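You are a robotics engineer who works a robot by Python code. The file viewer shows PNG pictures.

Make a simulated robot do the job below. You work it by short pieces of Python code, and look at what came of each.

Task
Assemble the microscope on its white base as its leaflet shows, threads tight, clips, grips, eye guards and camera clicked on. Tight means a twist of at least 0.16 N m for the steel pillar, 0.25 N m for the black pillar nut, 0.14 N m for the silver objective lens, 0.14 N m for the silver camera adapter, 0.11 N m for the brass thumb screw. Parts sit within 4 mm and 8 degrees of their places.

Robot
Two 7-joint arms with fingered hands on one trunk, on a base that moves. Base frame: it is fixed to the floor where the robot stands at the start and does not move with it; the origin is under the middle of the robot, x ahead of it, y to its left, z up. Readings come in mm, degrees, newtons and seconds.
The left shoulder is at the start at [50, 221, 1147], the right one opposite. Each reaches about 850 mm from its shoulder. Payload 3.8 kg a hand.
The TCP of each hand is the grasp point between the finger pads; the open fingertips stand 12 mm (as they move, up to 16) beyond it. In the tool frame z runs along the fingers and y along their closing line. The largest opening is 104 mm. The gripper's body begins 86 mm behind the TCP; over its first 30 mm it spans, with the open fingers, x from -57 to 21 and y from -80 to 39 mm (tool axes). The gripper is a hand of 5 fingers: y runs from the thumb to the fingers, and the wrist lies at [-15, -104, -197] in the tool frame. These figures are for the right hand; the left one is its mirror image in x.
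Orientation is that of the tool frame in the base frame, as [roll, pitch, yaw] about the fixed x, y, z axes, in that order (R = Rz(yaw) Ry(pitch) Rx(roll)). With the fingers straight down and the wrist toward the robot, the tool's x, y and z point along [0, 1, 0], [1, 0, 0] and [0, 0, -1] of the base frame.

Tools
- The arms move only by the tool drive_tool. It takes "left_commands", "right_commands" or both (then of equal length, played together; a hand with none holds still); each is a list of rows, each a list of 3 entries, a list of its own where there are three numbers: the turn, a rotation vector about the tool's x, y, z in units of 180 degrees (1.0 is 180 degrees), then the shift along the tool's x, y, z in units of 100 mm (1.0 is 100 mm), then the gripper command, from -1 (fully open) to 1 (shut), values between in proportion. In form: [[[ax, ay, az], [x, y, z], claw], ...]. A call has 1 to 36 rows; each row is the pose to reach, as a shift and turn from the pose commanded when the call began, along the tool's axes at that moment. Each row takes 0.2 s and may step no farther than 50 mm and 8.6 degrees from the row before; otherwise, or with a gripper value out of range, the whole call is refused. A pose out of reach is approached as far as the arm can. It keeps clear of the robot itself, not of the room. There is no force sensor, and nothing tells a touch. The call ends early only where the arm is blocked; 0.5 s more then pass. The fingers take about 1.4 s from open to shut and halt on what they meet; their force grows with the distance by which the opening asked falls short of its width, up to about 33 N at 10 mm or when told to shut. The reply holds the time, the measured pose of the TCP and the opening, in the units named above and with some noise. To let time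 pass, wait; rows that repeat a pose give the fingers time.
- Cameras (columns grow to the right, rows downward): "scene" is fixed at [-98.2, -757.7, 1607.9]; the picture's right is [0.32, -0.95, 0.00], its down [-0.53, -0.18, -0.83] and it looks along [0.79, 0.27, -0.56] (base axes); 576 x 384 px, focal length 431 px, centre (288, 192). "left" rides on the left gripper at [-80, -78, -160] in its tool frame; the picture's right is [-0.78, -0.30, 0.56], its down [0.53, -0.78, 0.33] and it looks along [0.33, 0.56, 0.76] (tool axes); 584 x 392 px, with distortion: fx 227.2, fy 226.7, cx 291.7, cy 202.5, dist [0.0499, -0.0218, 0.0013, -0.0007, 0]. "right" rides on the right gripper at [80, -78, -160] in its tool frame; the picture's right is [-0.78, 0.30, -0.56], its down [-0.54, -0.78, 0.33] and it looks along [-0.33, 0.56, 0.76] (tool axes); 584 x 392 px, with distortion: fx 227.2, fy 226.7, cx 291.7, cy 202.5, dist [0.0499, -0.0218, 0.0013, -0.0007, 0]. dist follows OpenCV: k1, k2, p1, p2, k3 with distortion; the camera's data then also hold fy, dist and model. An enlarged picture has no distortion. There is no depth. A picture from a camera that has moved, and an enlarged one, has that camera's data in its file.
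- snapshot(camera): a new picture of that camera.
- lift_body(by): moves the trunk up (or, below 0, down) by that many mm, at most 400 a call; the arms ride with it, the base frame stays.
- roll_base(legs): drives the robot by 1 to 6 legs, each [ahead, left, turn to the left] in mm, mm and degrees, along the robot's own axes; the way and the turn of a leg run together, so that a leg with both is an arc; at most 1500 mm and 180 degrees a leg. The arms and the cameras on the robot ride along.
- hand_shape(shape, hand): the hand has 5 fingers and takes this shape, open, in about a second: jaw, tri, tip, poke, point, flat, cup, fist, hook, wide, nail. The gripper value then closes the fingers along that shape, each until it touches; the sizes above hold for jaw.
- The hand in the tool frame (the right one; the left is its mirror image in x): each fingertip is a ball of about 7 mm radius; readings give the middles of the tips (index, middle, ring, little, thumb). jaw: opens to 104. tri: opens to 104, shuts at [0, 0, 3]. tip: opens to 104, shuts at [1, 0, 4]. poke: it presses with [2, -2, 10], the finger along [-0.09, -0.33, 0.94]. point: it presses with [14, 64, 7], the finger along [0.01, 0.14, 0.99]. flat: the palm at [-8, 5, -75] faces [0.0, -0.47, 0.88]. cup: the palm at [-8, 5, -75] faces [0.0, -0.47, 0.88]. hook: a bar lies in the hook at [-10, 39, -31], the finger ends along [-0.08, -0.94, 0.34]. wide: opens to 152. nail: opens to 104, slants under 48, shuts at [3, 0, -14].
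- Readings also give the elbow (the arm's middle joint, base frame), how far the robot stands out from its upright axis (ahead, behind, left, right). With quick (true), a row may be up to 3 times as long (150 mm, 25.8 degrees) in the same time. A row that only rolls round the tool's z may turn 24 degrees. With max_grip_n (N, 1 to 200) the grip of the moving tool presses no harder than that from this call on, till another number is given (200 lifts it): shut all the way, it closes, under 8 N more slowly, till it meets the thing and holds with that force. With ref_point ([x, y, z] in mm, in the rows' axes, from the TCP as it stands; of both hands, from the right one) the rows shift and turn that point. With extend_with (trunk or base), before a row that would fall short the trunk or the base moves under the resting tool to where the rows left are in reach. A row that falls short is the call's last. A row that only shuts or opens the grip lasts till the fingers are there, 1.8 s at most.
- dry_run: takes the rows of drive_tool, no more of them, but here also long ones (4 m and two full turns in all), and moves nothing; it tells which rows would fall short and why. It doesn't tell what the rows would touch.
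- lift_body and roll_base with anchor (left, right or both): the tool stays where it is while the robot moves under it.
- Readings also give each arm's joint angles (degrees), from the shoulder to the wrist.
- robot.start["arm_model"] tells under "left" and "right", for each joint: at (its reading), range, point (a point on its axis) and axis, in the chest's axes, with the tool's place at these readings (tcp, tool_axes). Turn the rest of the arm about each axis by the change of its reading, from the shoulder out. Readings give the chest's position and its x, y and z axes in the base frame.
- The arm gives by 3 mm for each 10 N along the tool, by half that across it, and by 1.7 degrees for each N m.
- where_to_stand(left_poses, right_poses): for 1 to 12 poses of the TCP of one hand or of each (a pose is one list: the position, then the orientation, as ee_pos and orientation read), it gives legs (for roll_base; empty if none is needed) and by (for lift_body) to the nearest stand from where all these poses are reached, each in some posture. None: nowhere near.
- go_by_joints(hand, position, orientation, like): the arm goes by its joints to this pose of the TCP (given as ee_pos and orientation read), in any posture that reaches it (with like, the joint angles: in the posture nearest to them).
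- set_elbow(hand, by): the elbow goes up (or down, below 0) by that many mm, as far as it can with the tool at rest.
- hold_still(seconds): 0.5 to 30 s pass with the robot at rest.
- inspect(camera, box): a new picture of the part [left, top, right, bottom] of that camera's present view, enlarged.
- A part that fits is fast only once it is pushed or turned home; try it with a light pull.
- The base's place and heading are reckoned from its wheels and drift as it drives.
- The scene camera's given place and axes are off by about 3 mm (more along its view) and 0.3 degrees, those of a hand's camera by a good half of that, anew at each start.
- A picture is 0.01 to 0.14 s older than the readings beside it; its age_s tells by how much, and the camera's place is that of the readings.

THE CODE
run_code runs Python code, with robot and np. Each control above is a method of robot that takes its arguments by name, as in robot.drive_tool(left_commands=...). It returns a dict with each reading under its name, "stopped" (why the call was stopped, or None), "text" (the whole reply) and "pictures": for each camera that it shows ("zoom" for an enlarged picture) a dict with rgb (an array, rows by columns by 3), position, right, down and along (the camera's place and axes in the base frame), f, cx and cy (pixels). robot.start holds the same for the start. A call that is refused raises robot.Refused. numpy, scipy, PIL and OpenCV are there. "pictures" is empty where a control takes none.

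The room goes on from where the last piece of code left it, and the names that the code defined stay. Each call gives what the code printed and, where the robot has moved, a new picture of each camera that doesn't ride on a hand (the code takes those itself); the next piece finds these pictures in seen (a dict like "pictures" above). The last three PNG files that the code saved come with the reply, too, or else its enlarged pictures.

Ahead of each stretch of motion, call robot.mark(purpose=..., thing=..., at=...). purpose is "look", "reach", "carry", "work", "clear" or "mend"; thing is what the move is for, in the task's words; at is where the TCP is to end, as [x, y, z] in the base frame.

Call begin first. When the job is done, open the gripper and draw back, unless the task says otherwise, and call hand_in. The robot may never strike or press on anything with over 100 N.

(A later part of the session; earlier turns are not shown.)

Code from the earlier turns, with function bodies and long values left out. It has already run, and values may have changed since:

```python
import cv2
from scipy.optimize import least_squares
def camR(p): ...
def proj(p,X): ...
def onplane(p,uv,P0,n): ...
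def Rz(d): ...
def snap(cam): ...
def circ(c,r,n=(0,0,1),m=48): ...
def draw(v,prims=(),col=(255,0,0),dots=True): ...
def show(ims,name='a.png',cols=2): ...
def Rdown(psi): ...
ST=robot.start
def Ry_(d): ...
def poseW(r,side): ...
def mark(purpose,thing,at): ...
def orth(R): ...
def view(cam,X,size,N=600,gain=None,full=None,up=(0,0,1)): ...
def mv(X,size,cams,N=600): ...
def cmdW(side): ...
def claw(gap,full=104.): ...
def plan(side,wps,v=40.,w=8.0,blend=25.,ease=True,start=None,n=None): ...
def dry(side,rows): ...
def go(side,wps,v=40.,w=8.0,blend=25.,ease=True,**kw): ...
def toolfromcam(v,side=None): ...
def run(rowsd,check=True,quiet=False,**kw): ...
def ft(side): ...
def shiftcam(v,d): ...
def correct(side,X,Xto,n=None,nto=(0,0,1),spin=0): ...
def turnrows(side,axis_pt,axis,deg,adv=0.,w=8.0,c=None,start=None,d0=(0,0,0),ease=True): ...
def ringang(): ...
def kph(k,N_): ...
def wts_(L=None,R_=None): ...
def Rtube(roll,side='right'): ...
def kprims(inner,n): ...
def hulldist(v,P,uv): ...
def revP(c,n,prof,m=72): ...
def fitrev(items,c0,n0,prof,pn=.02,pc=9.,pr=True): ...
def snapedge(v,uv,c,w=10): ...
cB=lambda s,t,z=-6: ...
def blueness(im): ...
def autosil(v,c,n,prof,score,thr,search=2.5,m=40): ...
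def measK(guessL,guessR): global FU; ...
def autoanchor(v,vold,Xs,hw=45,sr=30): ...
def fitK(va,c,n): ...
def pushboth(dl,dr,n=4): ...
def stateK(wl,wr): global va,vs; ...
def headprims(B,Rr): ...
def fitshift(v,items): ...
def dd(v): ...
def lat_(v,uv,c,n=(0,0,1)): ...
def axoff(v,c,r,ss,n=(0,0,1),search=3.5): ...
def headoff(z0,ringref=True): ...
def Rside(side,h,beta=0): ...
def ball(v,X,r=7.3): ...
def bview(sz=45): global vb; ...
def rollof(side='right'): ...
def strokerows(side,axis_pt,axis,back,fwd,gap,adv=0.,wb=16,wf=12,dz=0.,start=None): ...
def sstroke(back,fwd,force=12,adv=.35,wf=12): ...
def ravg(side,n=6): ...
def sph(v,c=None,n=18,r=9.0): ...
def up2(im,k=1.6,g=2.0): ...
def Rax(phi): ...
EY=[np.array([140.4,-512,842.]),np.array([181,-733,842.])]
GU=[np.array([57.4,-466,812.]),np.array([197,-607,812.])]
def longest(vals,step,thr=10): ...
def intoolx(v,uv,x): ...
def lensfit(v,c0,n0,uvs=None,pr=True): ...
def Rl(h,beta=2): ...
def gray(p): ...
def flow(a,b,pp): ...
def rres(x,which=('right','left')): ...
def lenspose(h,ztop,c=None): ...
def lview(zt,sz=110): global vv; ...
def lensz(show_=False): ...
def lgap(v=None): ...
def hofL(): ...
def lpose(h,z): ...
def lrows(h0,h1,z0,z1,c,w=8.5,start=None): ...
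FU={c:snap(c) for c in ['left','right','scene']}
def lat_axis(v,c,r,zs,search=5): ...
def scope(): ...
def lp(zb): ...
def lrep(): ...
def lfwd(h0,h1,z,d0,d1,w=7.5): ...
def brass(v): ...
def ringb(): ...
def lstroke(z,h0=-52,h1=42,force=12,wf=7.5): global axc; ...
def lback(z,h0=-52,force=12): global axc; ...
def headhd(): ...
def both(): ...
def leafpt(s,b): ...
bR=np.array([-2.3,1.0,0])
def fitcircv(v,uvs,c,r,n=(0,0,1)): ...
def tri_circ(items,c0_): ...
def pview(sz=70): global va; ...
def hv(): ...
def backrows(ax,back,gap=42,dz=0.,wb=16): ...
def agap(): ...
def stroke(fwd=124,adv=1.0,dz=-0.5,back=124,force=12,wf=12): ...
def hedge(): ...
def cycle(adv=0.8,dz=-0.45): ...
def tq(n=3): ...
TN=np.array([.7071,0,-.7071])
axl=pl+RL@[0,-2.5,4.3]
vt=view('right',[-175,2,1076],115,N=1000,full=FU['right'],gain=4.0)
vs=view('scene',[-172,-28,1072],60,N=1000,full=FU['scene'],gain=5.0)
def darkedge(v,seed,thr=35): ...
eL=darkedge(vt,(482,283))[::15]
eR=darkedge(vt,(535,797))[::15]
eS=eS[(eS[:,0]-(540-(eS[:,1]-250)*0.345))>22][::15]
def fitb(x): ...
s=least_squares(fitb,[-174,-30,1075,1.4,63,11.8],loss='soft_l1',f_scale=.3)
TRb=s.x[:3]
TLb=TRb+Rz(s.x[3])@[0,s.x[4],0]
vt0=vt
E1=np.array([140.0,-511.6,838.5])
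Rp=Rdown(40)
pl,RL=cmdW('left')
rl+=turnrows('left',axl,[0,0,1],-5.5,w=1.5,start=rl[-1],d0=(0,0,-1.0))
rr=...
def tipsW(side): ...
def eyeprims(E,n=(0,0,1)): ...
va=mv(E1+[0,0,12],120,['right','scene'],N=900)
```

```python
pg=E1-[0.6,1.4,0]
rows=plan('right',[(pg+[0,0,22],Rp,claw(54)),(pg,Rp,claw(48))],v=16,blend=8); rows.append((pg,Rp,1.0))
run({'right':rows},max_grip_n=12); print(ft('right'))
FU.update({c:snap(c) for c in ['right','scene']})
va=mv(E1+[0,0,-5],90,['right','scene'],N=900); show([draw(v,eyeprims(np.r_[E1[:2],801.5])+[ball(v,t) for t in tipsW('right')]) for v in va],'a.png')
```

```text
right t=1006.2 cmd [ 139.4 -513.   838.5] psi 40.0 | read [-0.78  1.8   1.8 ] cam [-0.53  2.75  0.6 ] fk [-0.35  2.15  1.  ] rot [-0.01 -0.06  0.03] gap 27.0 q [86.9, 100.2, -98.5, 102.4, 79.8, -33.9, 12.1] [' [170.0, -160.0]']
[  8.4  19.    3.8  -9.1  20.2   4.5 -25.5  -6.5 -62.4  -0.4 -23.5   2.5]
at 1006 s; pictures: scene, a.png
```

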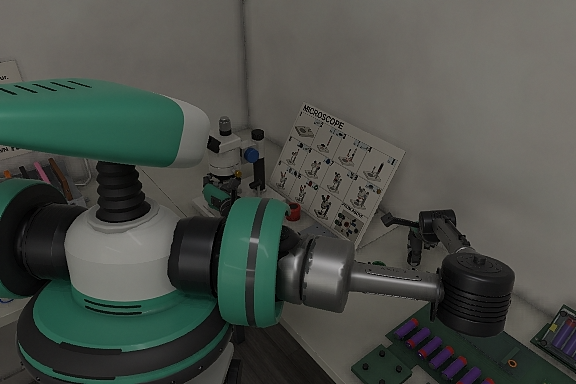

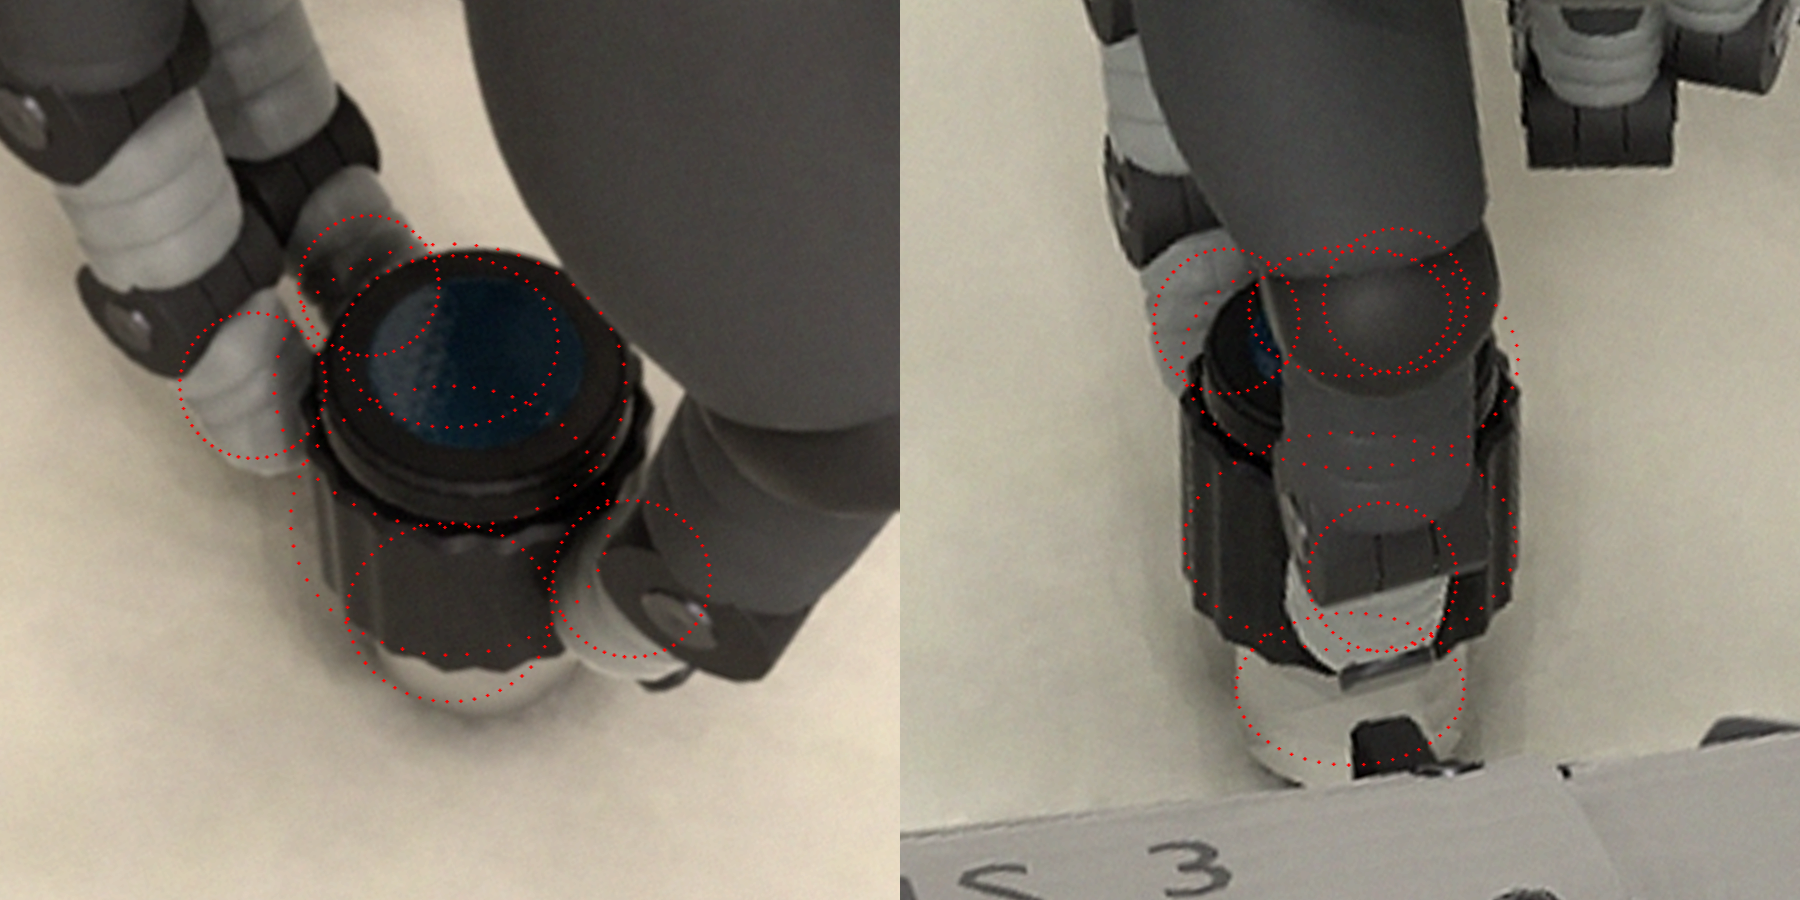

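```python
HD=1.7; TNh=Rz(HD)@TN; RI=Rz(HD)@Rax(95)
ML=np.array([-176.5,31.3,1076.6]); oE=np.array([-0.8,-1.5,38.])
def tcpfor(M,d,R=None,o=None):
    R=RI if R is None else R; o=oE if o is None else o
    return M-(R[:,2])*d-R@o
p,R=cmdW('right'); pre=tcpfor(ML,14)
rows=plan('right',[(p+[0,0,60],R,1.),(np.array([40,-440,1010.]),Rdown(55),1.),(np.array([-170,-220,1140.]),Ry_(-25)@Rdown(80),1.),(tcpfor(ML,48)+[0,-12,0],RI,1.),(pre,RI,1.)],v=[25,42,42,36,14],blend=50)
print(len(rows),dry('right',rows)[:30])
mark('carry','eyepiece',tcpfor(ML,-20))
run({'right':rows},max_grip_n=12); print(ft('right'),ringb(),hedge())
def tubeprims(M,n=None):
    n=TNh if n is None else n; return [circ(M,16.7,n),circ(M+n*1.2,11.8,n),circ(M+n*22,16.9,n)]
def held(o=None):
    p,R=poseW(ST,'right'); o=oE if o is None else o; return p+R@o,-R[:,2]
FU.update({c:snap(c) for c in ['right','scene','left']})
va=[view('right',ML-TN*15,100,N=900,full=FU['right'],gain=2.5),view('scene',ML-TN*15,160,N=900,full=FU['scene'])]
show([draw(v,eyeprims(*held())+tubeprims(ML)) for v in va],'a.png'); show([va[0]],'b.png')
```

```text
26 every row is in reach
right fi
right t=1012.2 cmd [-213.95   31.61 1112.71] psi 95.2 | read [-1.05 -1.12 -0.01] cam [-1.62  0.56 -0.13] fk [-1.41  1.55  0.37] rot [-0.02 -0.25  0.17] gap 25.0 q [117.3, 1.4, -91.0, 81.1, 57.5, -78.9, 16.3] [' [80.0, -70.0]']
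[  9.3  17.9   4.5  -9.1  20.2   4.5 -26.1  -3.5 -65.   -0.5 -22.5   2.9] 2.5 (np.int64(721), np.int64(394))
at 1012 s; pictures: scene, a.png, b.png
```

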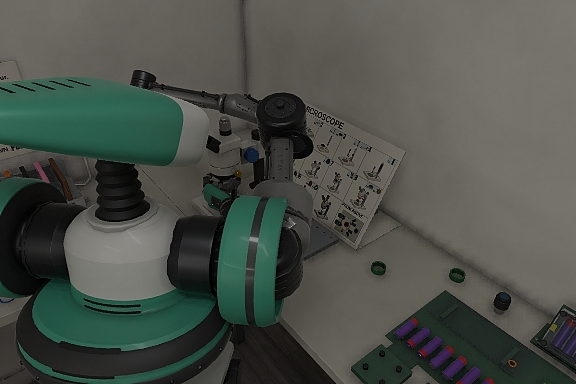

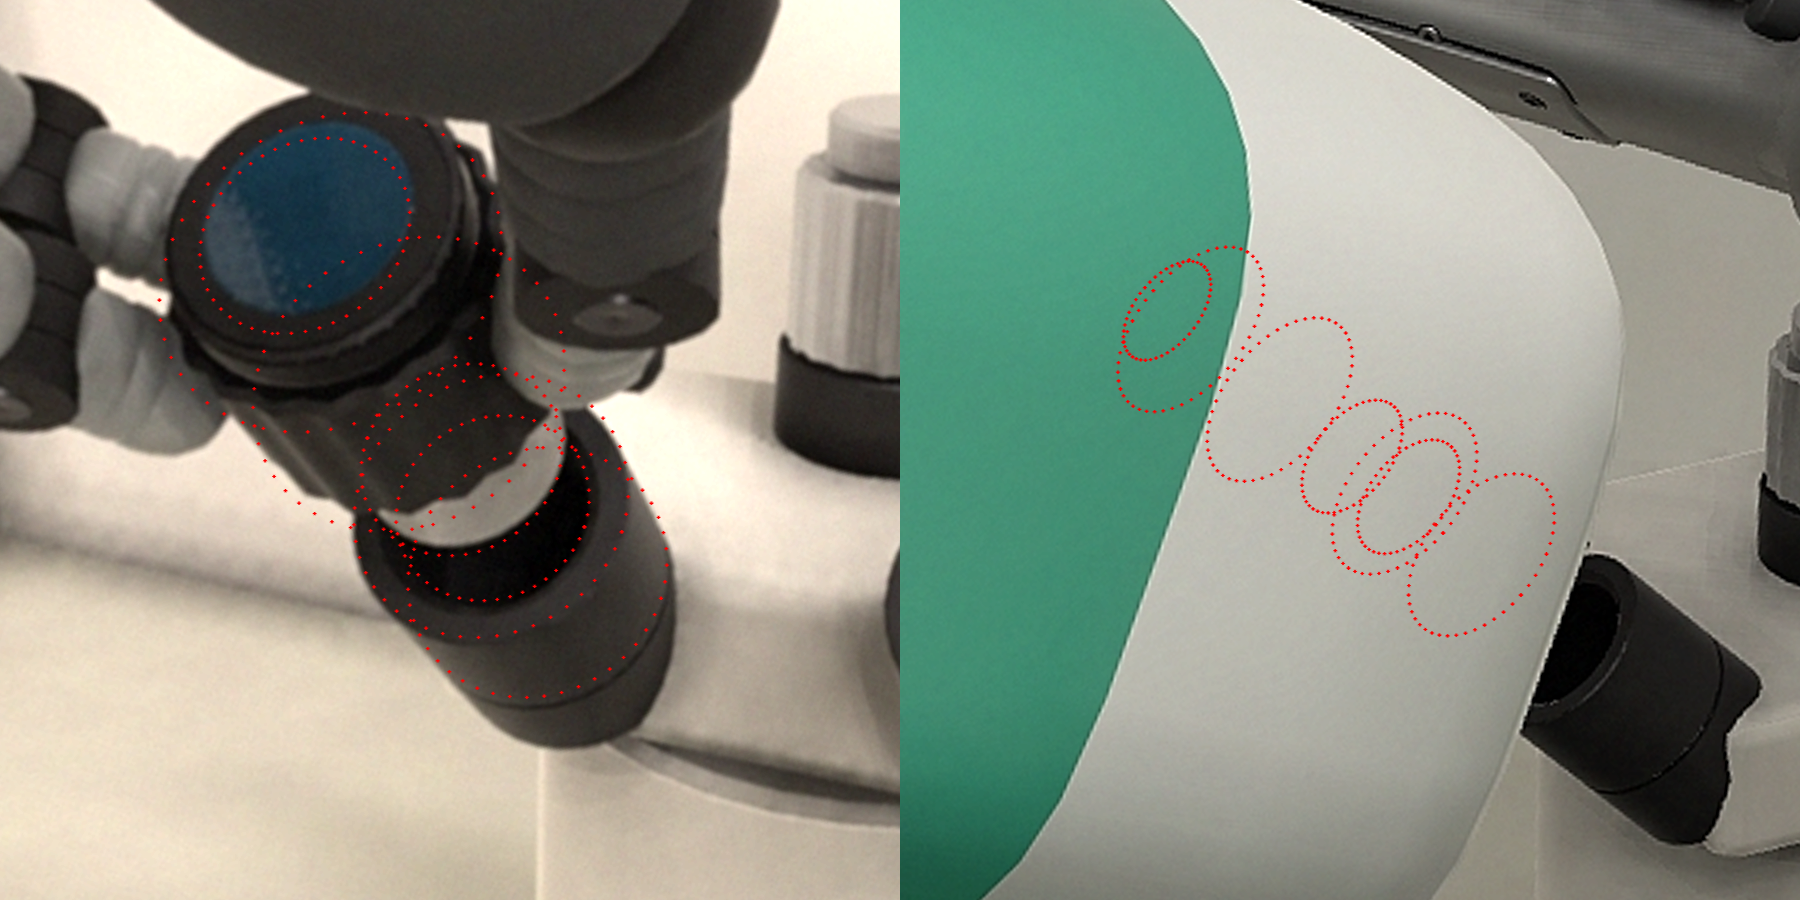

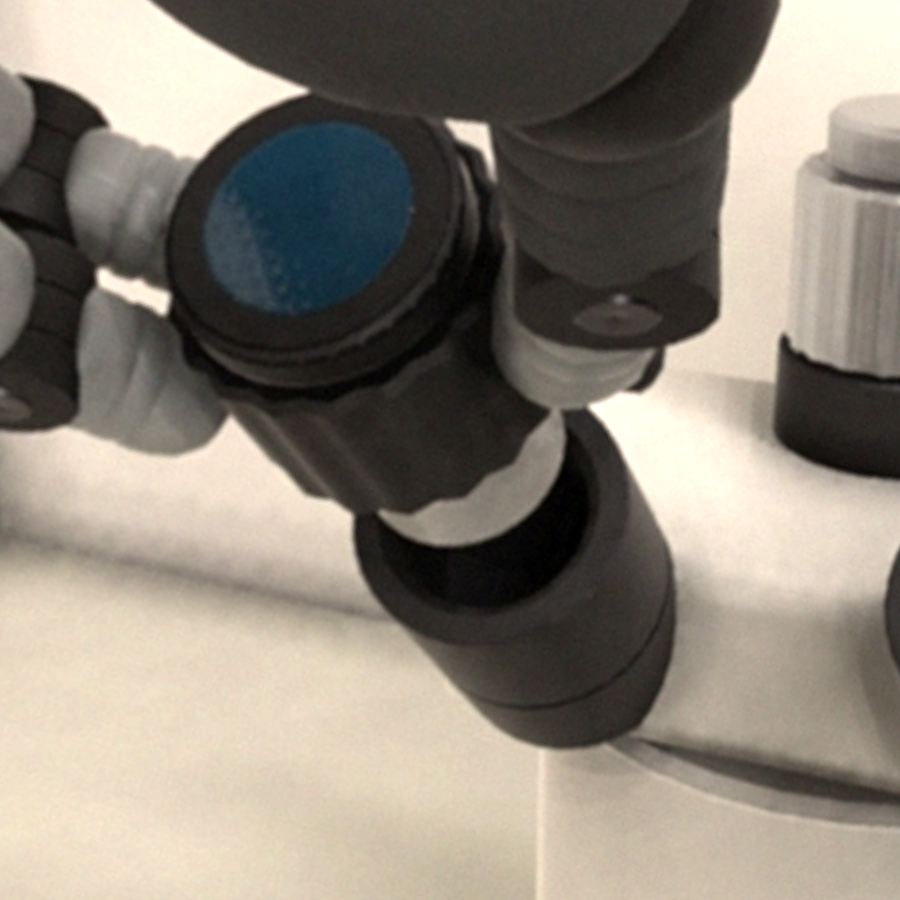

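```python
def camavg(side,n=8):
    S=[snap(side) for _ in range(n)]; P=np.mean([s['position'] for s in S],0); Rm=orth(np.sum([camR(s) for s in S],0)); return P,Rm,S[0]
def sview(side,X,size,N=900,gain=None,ca=None):
    """view with the averaged camera pose"""
    P,Rm,S=ca or camavg(side); v=view(side,X,size,N=N,full=S,gain=gain)
    # v axes relative to the zoom's camera reading -> re-express with the averaged pose
    D=Rm.T@v['Rc'] if False else None
    return v
for k in range(4):
    s_=snap('right'); print(s_['position'],s_['along'].round(4),s_['right'].round(4))
```

```text
[-377.82  -59.16 1174.21] [ 0.72  0.61 -0.33] [0.12 0.37 0.92]
[-377.82  -59.16 1174.21] [ 0.72  0.61 -0.33] [0.12 0.37 0.92]
[-377.82  -59.16 1174.21] [ 0.72  0.61 -0.33] [0.12 0.37 0.92]
[-377.82  -59.16 1174.21] [ 0.72  0.61 -0.33] [0.12 0.37 0.92]
at 1012 s; pictures: none, as the robot has not moved
```

```python
v2=view('right',[-182,6,1082],130,N=1300,full=FU['right'],gain=4.0)
show([v2],'a.png')
```

```text
at 1012 s; pictures: a.png
```

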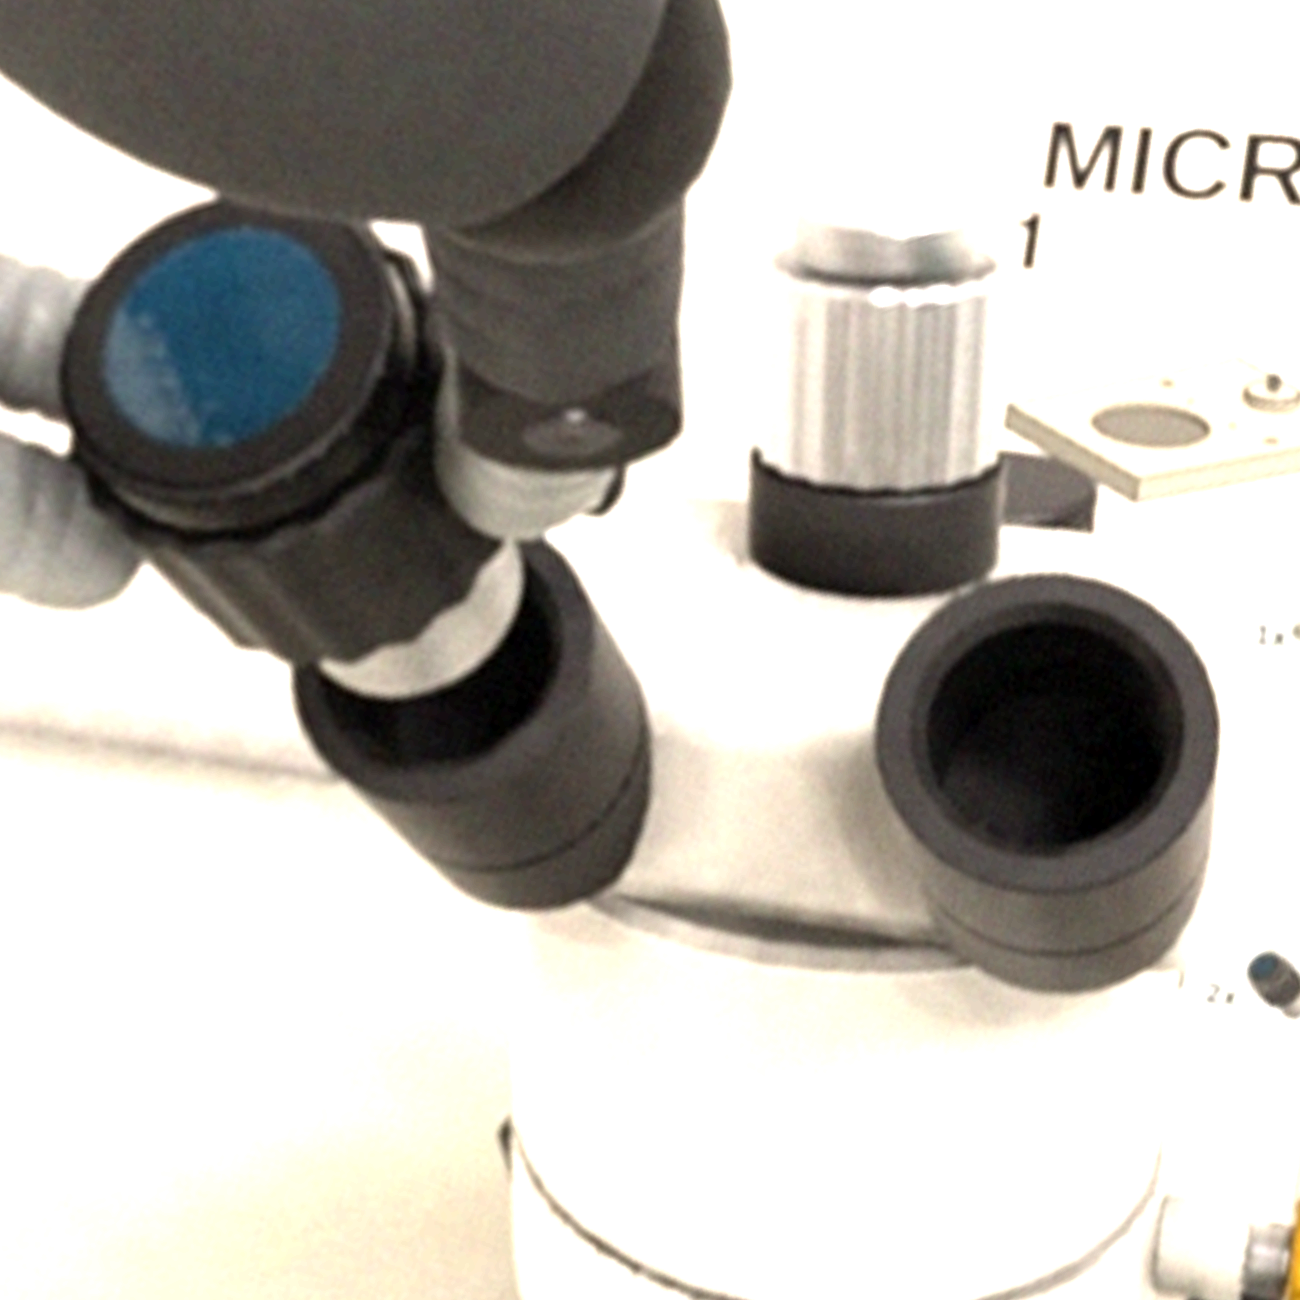

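```python
def cres(v,uvs,c,r,n):
    C=circ(c,r,n,m=720); q=proj(v,C); out=[]
    for uv in uvs:
        i=np.argmin(np.linalg.norm(q-np.array(uv),axis=1))%720; t=q[(i+1)%720]-q[(i-1)%720]; t/=np.linalg.norm(t)
        out.append(((uv[0]-q[i,0])*t[1]-(uv[1]-q[i,1])*t[0])*np.linalg.norm(C[i]-v['position'])/v['f'])
    return out
TOBS=[(v2,'R','o',[(877,735),(890,672),(930,615),(990,582),(1050,574),(1110,585),(1170,622),(1207,675),(1220,735)]),
(v2,'R','b',[(927,735),(950,668),(1000,630),(1050,620),(1110,635),(1155,680),(1167,735),(1150,795),(1100,843),(1040,856),(980,840),(942,795)]),
(v2,'R','g',[(1040,955),(980,942),(935,908),(1120,940),(1175,905)]),
(v2,'L','o',[(294,690),(300,725)]),(v2,'L','b',[(325,695),(345,735),(385,763),(420,769),(470,758),(520,722),(550,675),(557,640),(548,595)]),
(v2,'L','g',[(430,855),(500,870),(560,856),(610,820),(645,760)]),
(vt0,'L','o',[(382,320),(390,260),(420,200),(465,160),(505,148),(395,385)]),(vt0,'L','b',eL[::3]),(vt0,'L','g',[(688,228),(705,270),(708,320),(695,375),(670,425),(640,450)]),
(vt0,'R','o',[(420,810),(430,745),(465,685),(505,655),(545,645),(435,895),(470,935)]),(vt0,'R','b',eR[::3]),(vt0,'R','g',[(730,693),(765,730),(782,790),(782,850),(765,905),(735,945)])]
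def tmodel(x):
    Rr=Rz(x[3]); n=Rr@np.array([np.cos(np.radians(x[4])),0,-np.sin(np.radians(x[4]))]); M={'L':x[:3]+Rr@[0,x[5]/2,0],'R':x[:3]-Rr@[0,x[5]/2,0]}
    return M,n,{'o':(0.5,x[6]),'b':(1.2,x[7]),'g':(x[8],x[6])}
def tres(x):
    M,n,cc=tmodel(x); e=[]
    for v,s_,k,uv in TOBS:
        vv=shiftcam(v,x[9:12]) if v is vt0 else v
        e+=cres(vv,uv,M[s_]+n*cc[k][0],cc[k][1],n)
    return np.r_[e,x[9:12]/1.2*.3,(x[4]-45)/1.*.3]
s=least_squares(tres,[-175.5,0,1076.5,1.7,45,63.3,16.8,11.8,22,0,0,0],loss='soft_l1',f_scale=.3); print(s.x.round(2),np.abs(s.fun).mean())
TX=s.x; Mt,nt_,_=tmodel(TX); print(Mt,nt_)
# held eyepiece
def blueedge(v):
    im=cv2.GaussianBlur(v['rgb'].astype(float),(0,0),2.5); d=(im[...,2]-im[...,0])/(im.sum(2)+30); m=(d>0.045).astype(np.uint8); m=cv2.morphologyEx(m,cv2.MORPH_OPEN,np.ones((9,9),np.uint8))
    c=max(cv2.findContours(m,cv2.RETR_EXTERNAL,cv2.CHAIN_APPROX_NONE)[0],key=cv2.contourArea); return cv2.convexHull(c)[:,0,:]+.5
gl=blueedge(v2); gl=gl[::max(1,len(gl)//16)]
bar=[(321,666),(345,688),(385,699),(430,692),(475,665),(508,625),(523,580),(518,548)]
stub=[(60,375),(68,325),(100,270),(150,225),(200,202),(70,420)]
pk,Rk=toolfromcam(FU['right'])
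def emodel(x): n=Rk@np.array([x[3],x[4],-1.]); return pk+Rk@x[:3],n/np.linalg.norm(n)
def eres(x):
    E,n=emodel(x); top=Rk.T@(E+n*34.5-pk)
    return np.r_[cres(v2,gl,E+n*50.2,x[5],n),cres(v2,bar,E+n*.5,11.6,n),cres(v2,stub,E+n*49.3,x[6],n),(x[2]-38)/1.2*.3,(top[:2]-[-1.5,-1])/1.5*.3,x[3:5]/.03*.3,(x[5]-10)/.2*.3,(x[6]-14.5)/.2*.3]
s=least_squares(eres,[-.8,-1.5,38,0,0,10,14.5],x_scale=[1,1,1,.02,.02,1,1],loss='soft_l1',f_scale=.3); print(s.x.round(3),s.fun.round(1))
Eh,nh=emodel(s.x); d_=Mt['L']-Eh; print('to mouth (tool axes)',Rk.T@d_,'axial',d_@nt_,'tilt (tool)',np.degrees(Rk.T@(nt_+nh)))
show([draw(v2,eyeprims(Eh,nh)+tubeprims(Mt['L'],nt_)+tubeprims(Mt['R'],nt_))],'a.png')
```

```text
[-176.01   -0.91 1075.66    2.03   44.03   63.76   16.99   11.91   24.23   -0.42    0.33   -0.1 ] 0.278104037928965
{'L': array([-177.13,   30.94, 1075.66]), 'R': array([-174.88,  -32.77, 1075.66])} [ 0.72  0.03 -0.69]
[-1.56 -3.78 37.63 -0.02  0.01 10.3  14.3 ] [ 0.  -0.  -0.   0.1  0.1  0.  -0.   0.  -0.1 -0.2  0.  -0.  -0.   0.3  0.1 -0.1 -0.3 -0.2 -0.2  0.1 -0.2 -0.2 -0.   0.2  0.1 -0.2 -0.1  0.  -0.1  0.   0.
  0.1  0.2 -0.1 -0.2 -0.5 -0.2  0.   0.5 -0.3]
to mouth (tool axes) [ 1.    1.21 15.62] axial 15.610768105120124 tilt (tool) [-1.87  0.28  0.01]
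at 1012 s; pictures: a.png
```

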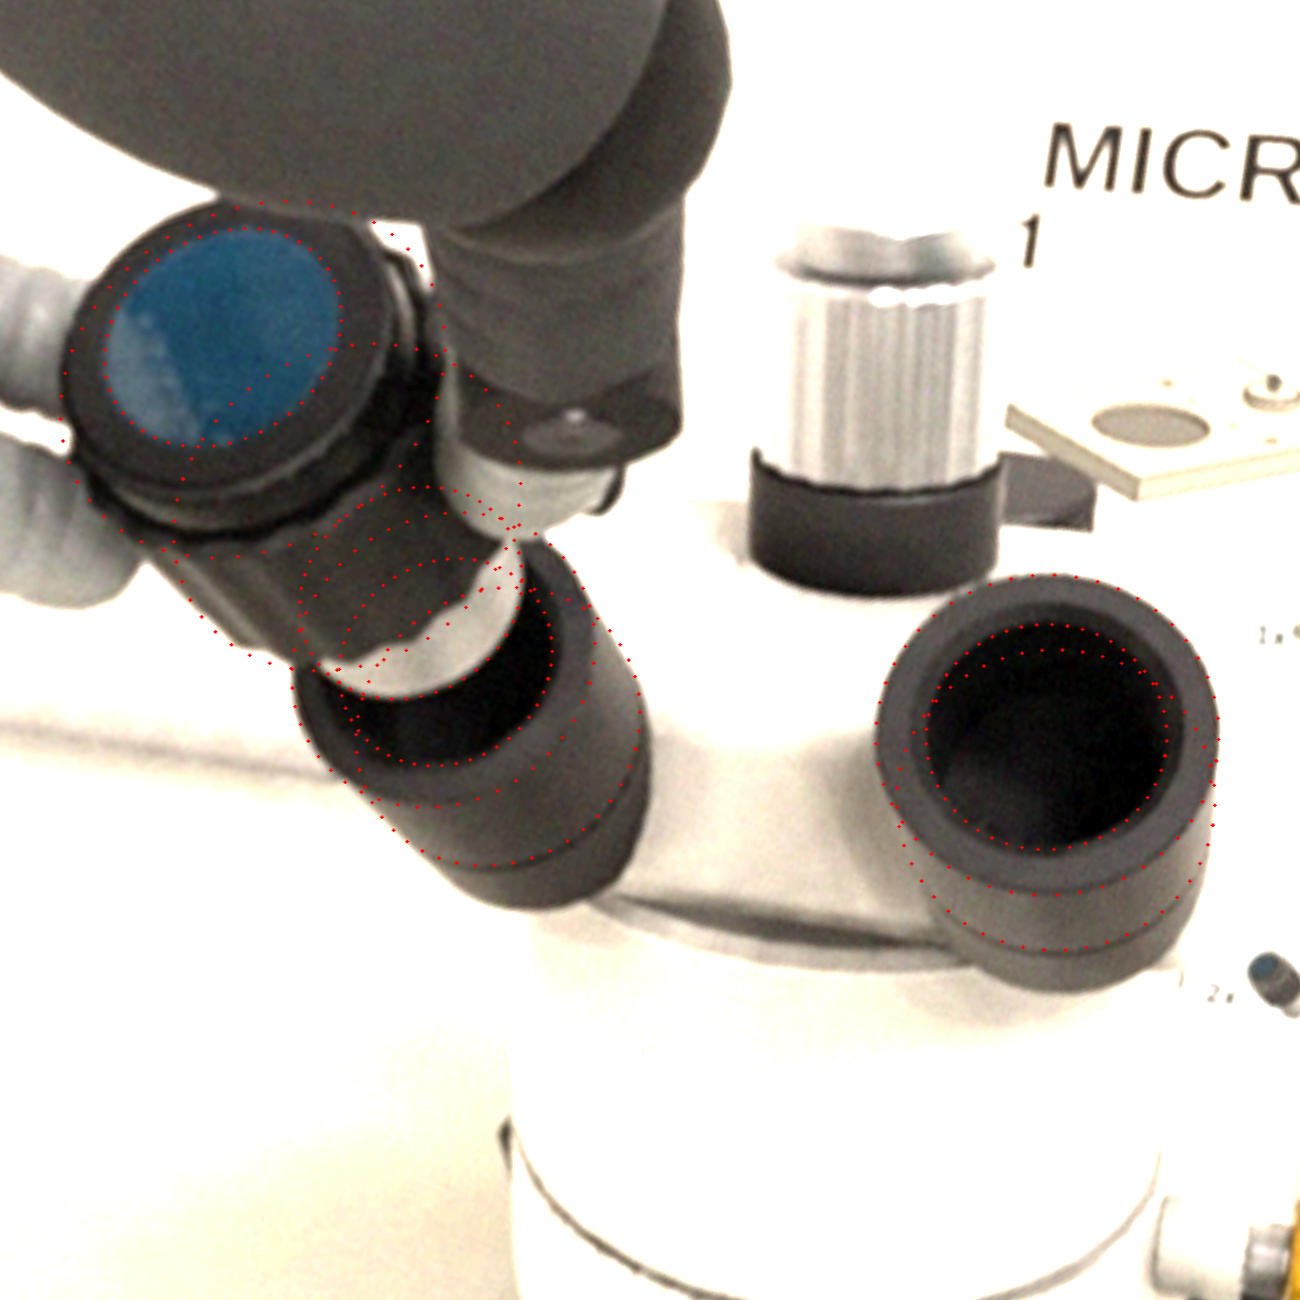

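```python
ntt=Rz(2.0)@np.array([np.cos(np.radians(44.7)),0,-np.sin(np.radians(44.7))])
EX=s.x.copy()
pn,Rn=correct('right',Eh,Mt['L']-ntt*1.0,nh,-ntt)
go('right',[(pn-ntt*7,Rn,1.),(pn,Rn,1.)],v=7,blend=3,max_grip_n=12)
def tv(M,sz=70,gain=3.5):
    global pk,Rk,vv_
    FU['right']=snap('right'); pk,Rk=toolfromcam(FU['right']); vv_=view('right',M-TN*4,sz,N=900,full=FU['right'],gain=gain)
    E,n=emodel(EX); show([vv_,draw(vv_,eyeprims(E,n)[:2]+tubeprims(M,ntt))],'a.png'); print('model: to mouth',Rk.T@(M-E))
tv(Mt['L'])
```

```text
right t=1013.3 cmd [-204.9    32.77 1101.11] psi 95.5 | read [-0.87  2.24 -0.51] cam [1.13 0.68 1.88] fk [ 0.12  2.03 -0.29] rot [-0.24 -0.19 -0.26] gap 25.0 q [116.2, 2.0, -92.4, 81.4, 55.7, -77.9, 16.5] [' [90.0, -70.0]']
model: to mouth [3.31 0.56 0.45]
at 1013 s; pictures: scene, a.png
```

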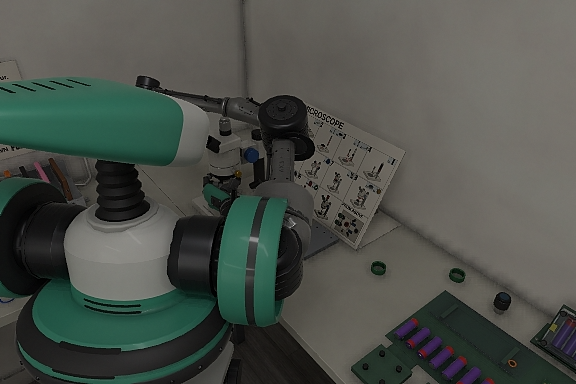

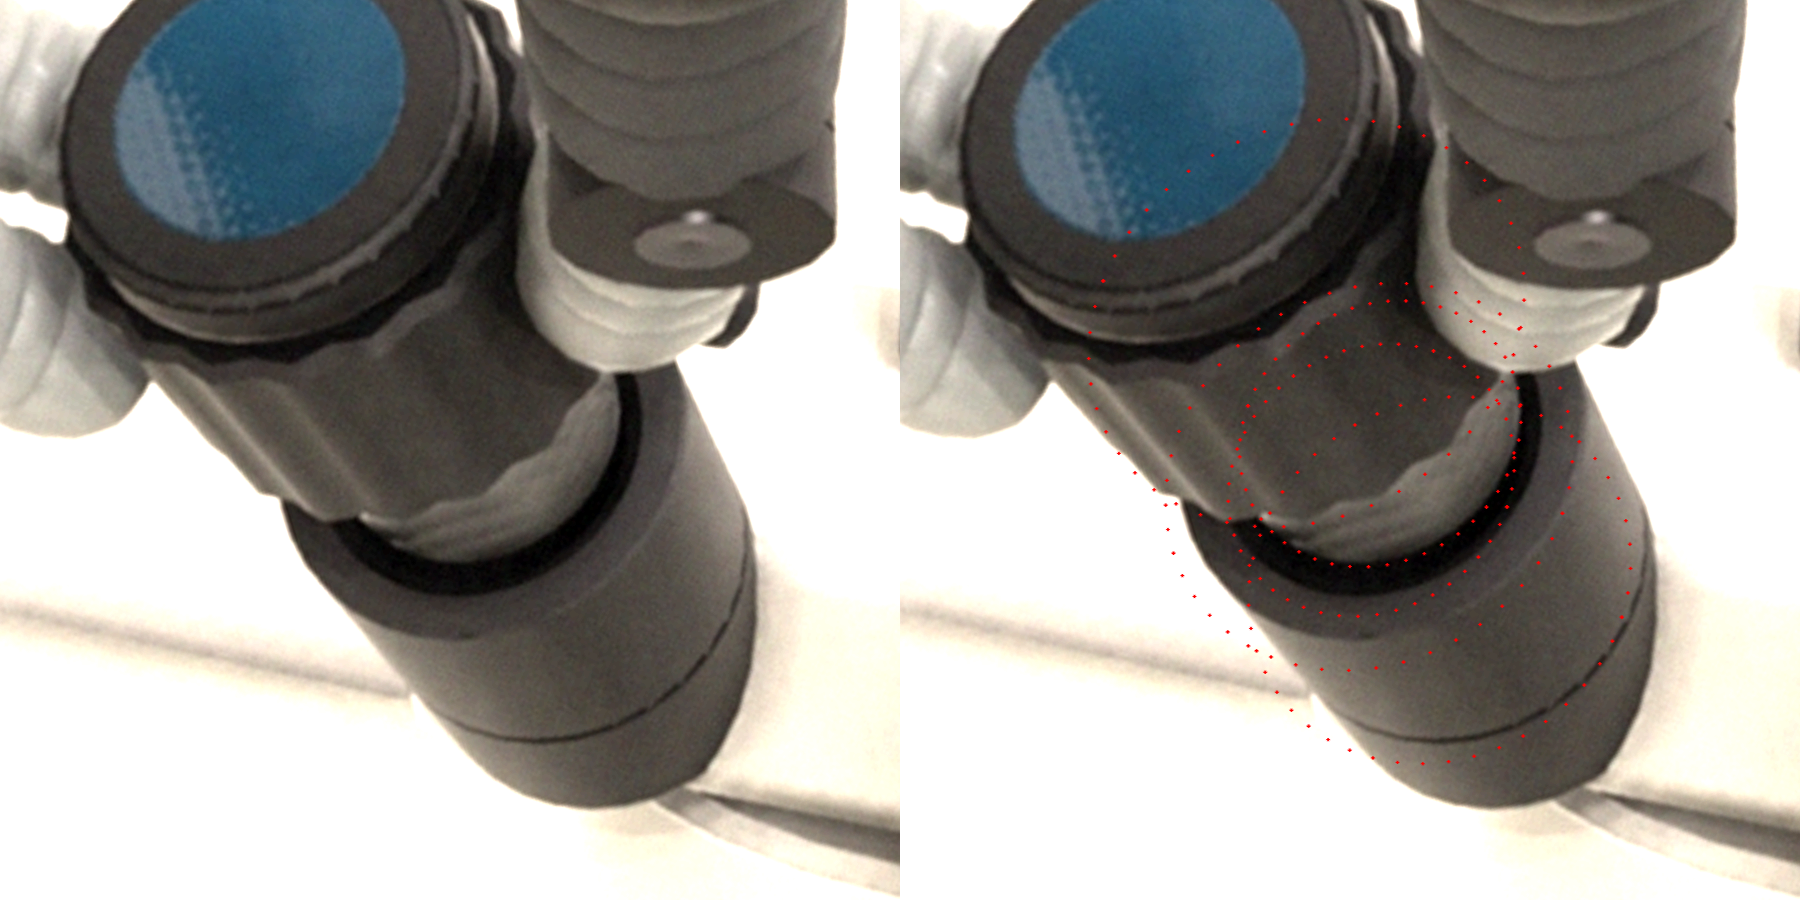

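```python
p,R=cmdW('right'); Ec=p+R@EX[:3]*[1,1,1] if False else p+R@np.array([-1.0,-2.0,37.6])
rows=turnrows('right',Ec,ntt,6,adv=8.5,w=1.6,d0=R@[.35,-.35,0])
run({'right':rows},max_grip_n=12); print(ft('right'),ringb(),hedge()); tv(Mt['L'])
```

```text
right t=1014.8 cmd [-198.93   32.77 1095.04] psi 91.2 | read [-1.5  -0.96 -0.54] cam [-0.62 -1.31  0.29] fk [-0.28  1.21  0.21] rot [ 0.24 -0.04  0.18] gap 25.0 q [115.4, 2.9, -93.5, 83.8, 50.9, -78.6, 24.3] [' [80.0, -80.0]']
[  9.3  17.9   4.5  -9.1  20.2   4.5 -26.1  -3.5 -65.   -0.5 -22.5   2.9] 2.4 (np.int64(720), np.int64(394))
model: to mouth [ 0.24  2.33 -7.87]
at 1015 s; pictures: scene, a.png
```

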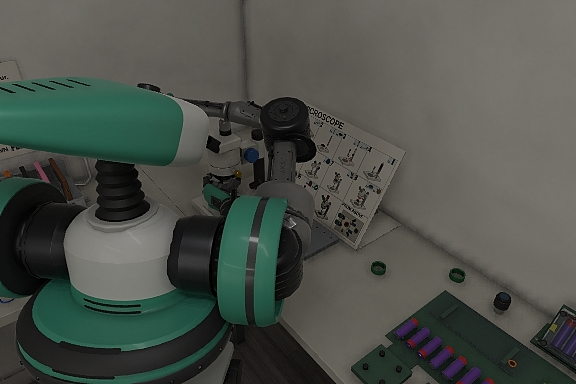

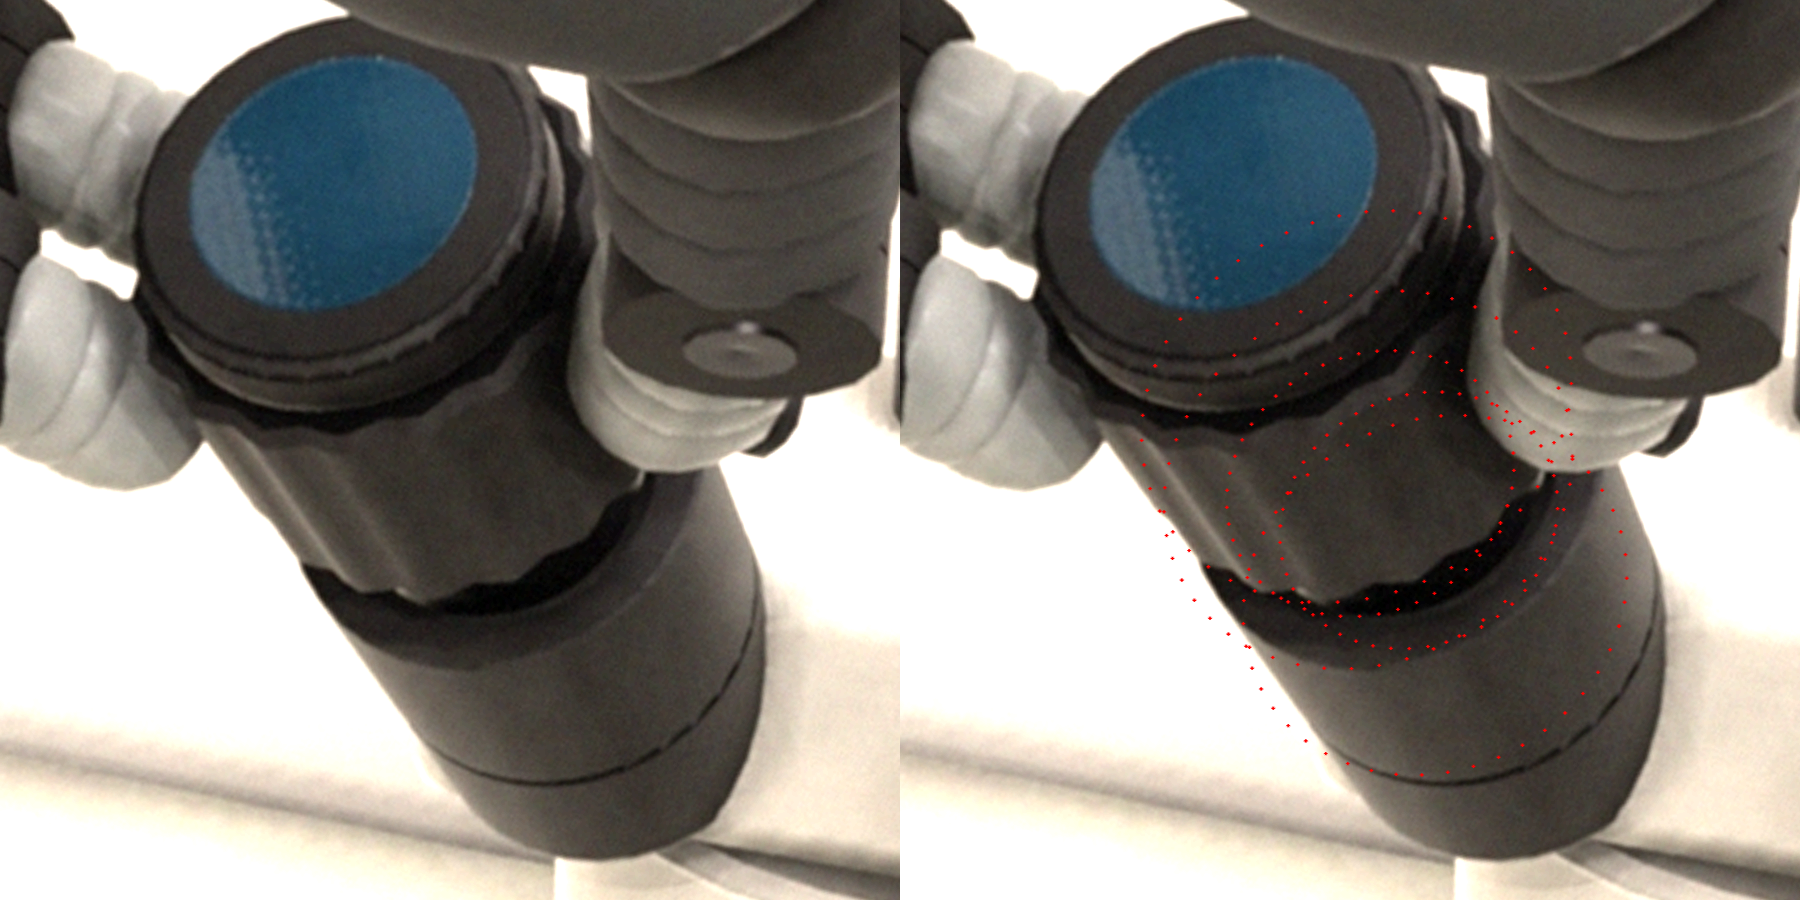

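```python
p,R=cmdW('right'); Ec=p+R@np.array([-1.0,-2.0,37.6])
rows=turnrows('right',Ec,ntt,-6,adv=13.5,w=1.5)
run({'right':rows},max_grip_n=12); print(ft('right'),ringb(),hedge()); tv(Mt['L'])
```

```text
right t=1016.5 cmd [-189.47   32.93 1085.4 ] psi 95.5 | read [-2.85  0.01  0.6 ] cam [-1.39  0.16  1.46] fk [-3.73 -0.21  0.72] rot [-0.   -0.22  0.17] gap 26.6 q [114.7, 3.7, -94.2, 82.6, 54.0, -75.5, 17.3] [' [90.0, -70.0]']
[  9.4  17.9   3.3  -9.4  18.4   3.7 -26.1  -3.5 -65.   -1.  -22.9   1.6] 2.4 (np.int64(720), np.int64(394))
model: to mouth [  0.52   0.95 -20.03]
at 1016 s; pictures: scene, a.png
```

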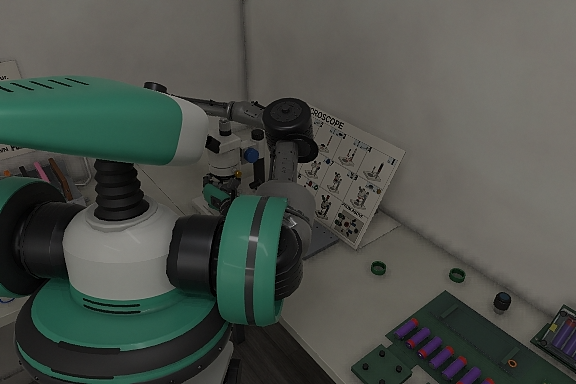

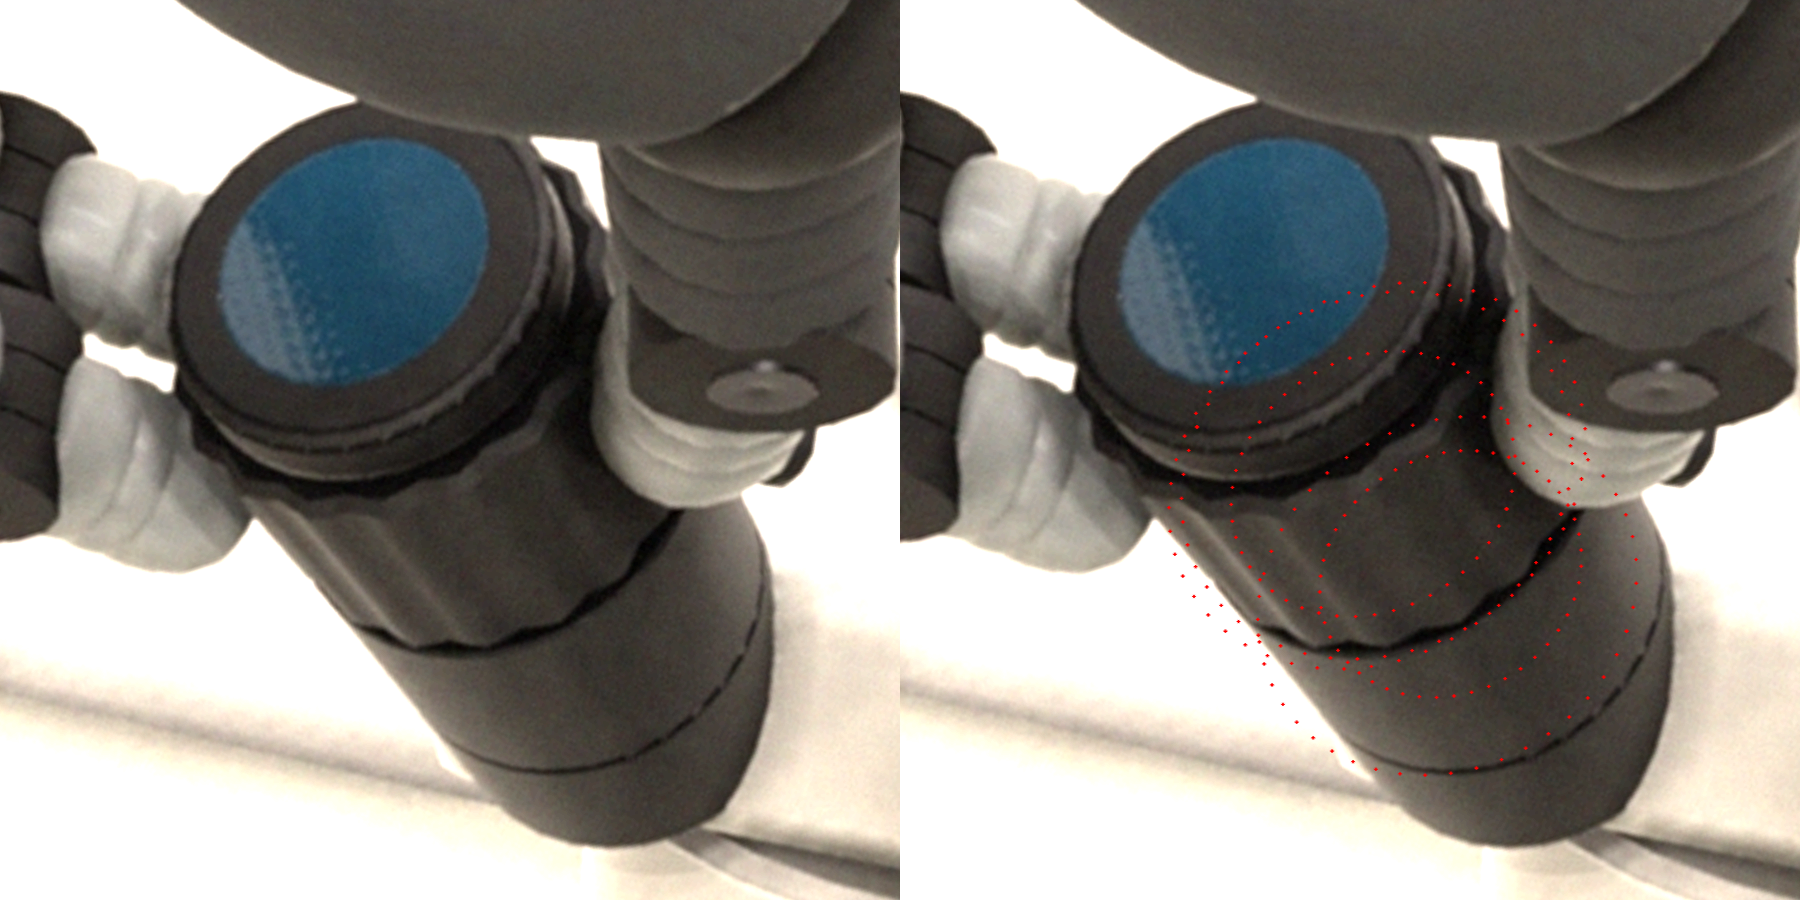

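```python
SEAT_L=cmdW('right')
v=view('scene',[170,-740,820],330,N=1000); 
pr=[np.array([[a,-600,801.5],[a,-900,801.5]]) for a in (100,181,263)]+[np.array([[50,b,801.5],[263,b,801.5]]) for b in (-650,-733,-800,-850)]
show([draw(v,pr)],'a.png')
```

```text
at 1016 s; pictures: a.png
```

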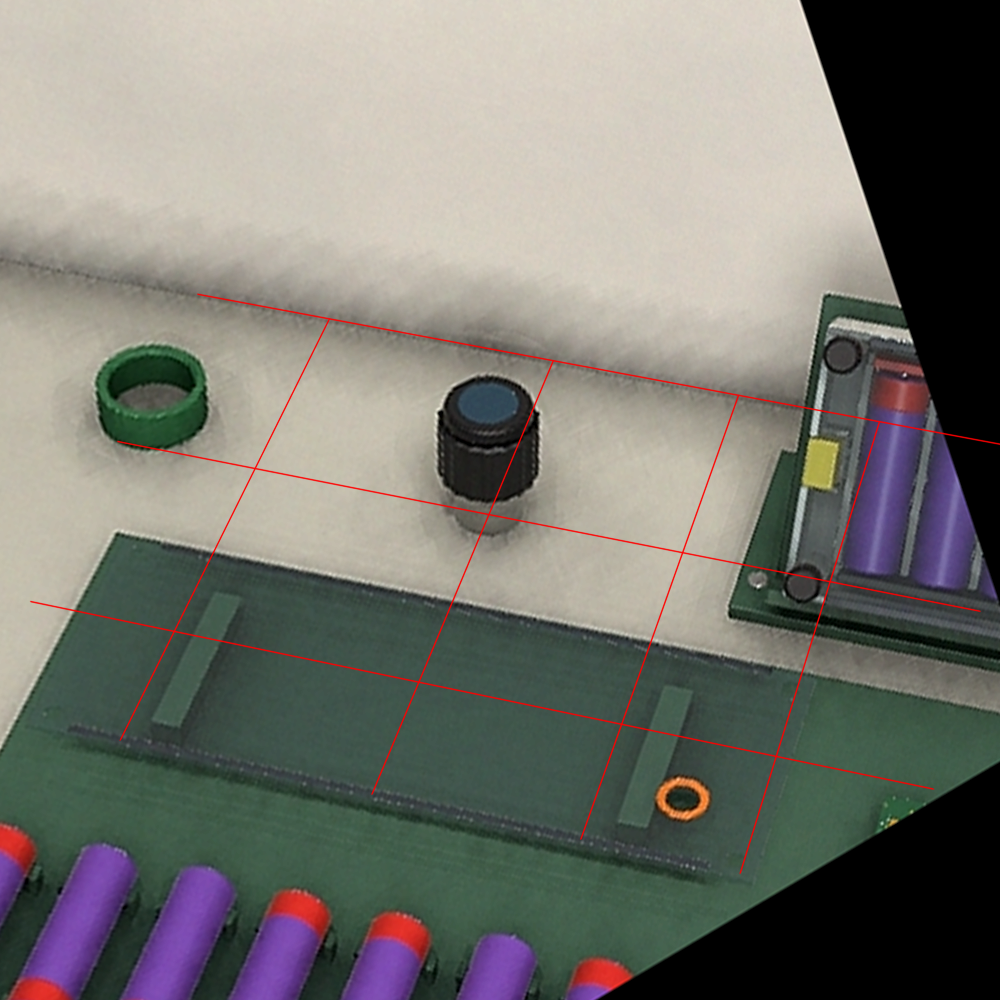

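```python
E2=np.array([181.0,-732.7,838.5]); Rp=Rdown(30)
p,R=cmdW('right'); mark('clear','eyepiece',p-ntt*45)
rows=[(p-ntt*1.0,R,claw(46))]
r2=plan('right',[(p-ntt*45,R,claw(50)),(np.array([-190,-110,1160.]),Ry_(-30)@Rdown(85),None)],v=[18,40],blend=20,start=rows[-1]); 
r3=plan('right',[(p-ntt*45,R,claw(50)),(np.array([-170,-200,1150.]),Ry_(-22)@Rdown(78),None),(np.array([120,-660,985.]),Rdown(36),None),(E2+[0,-1.4,80],Rp,claw(54)),(E2+[0,-1.4,36],Rp,claw(54))],v=[20,42,46,35,18],blend=50,start=rows[-1])
rows+=r3; print(len(rows),dry('right',rows)[:30])
run({'right':rows[:1]},max_grip_n=12,quiet=True)
mark('reach','eyepiece',E2)
run({'right':rows[1:]},max_grip_n=12)
print(ringb(),hedge())
FU.update({c:snap(c) for c in ['right','scene']})
va=mv(E2+[0,0,12],120,['right','scene'],N=900); show([draw(v,eyeprims(np.r_[E2[:2],801.5])+[ball(v,t) for t in tipsW('right')]) for v in va],'a.png')
```

```text
29 every row is in reach
right fi
right t=1024.3 cmd [ 181.  -734.1  874.5] psi 30.0 | read [-0.5   1.15 -0.5 ] cam [-0.85  0.51  0.14] fk [-0.73  0.03 -0.81] rot [ 0.    0.05 -0.06] gap 52.5 q [111.7, 115.4, -109.0, 80.9, 100.3, -48.1, -25.2] [' [170.0, -60.0]']
2.3 (np.int64(721), np.int64(394))
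at 1024 s; pictures: scene, a.png
```

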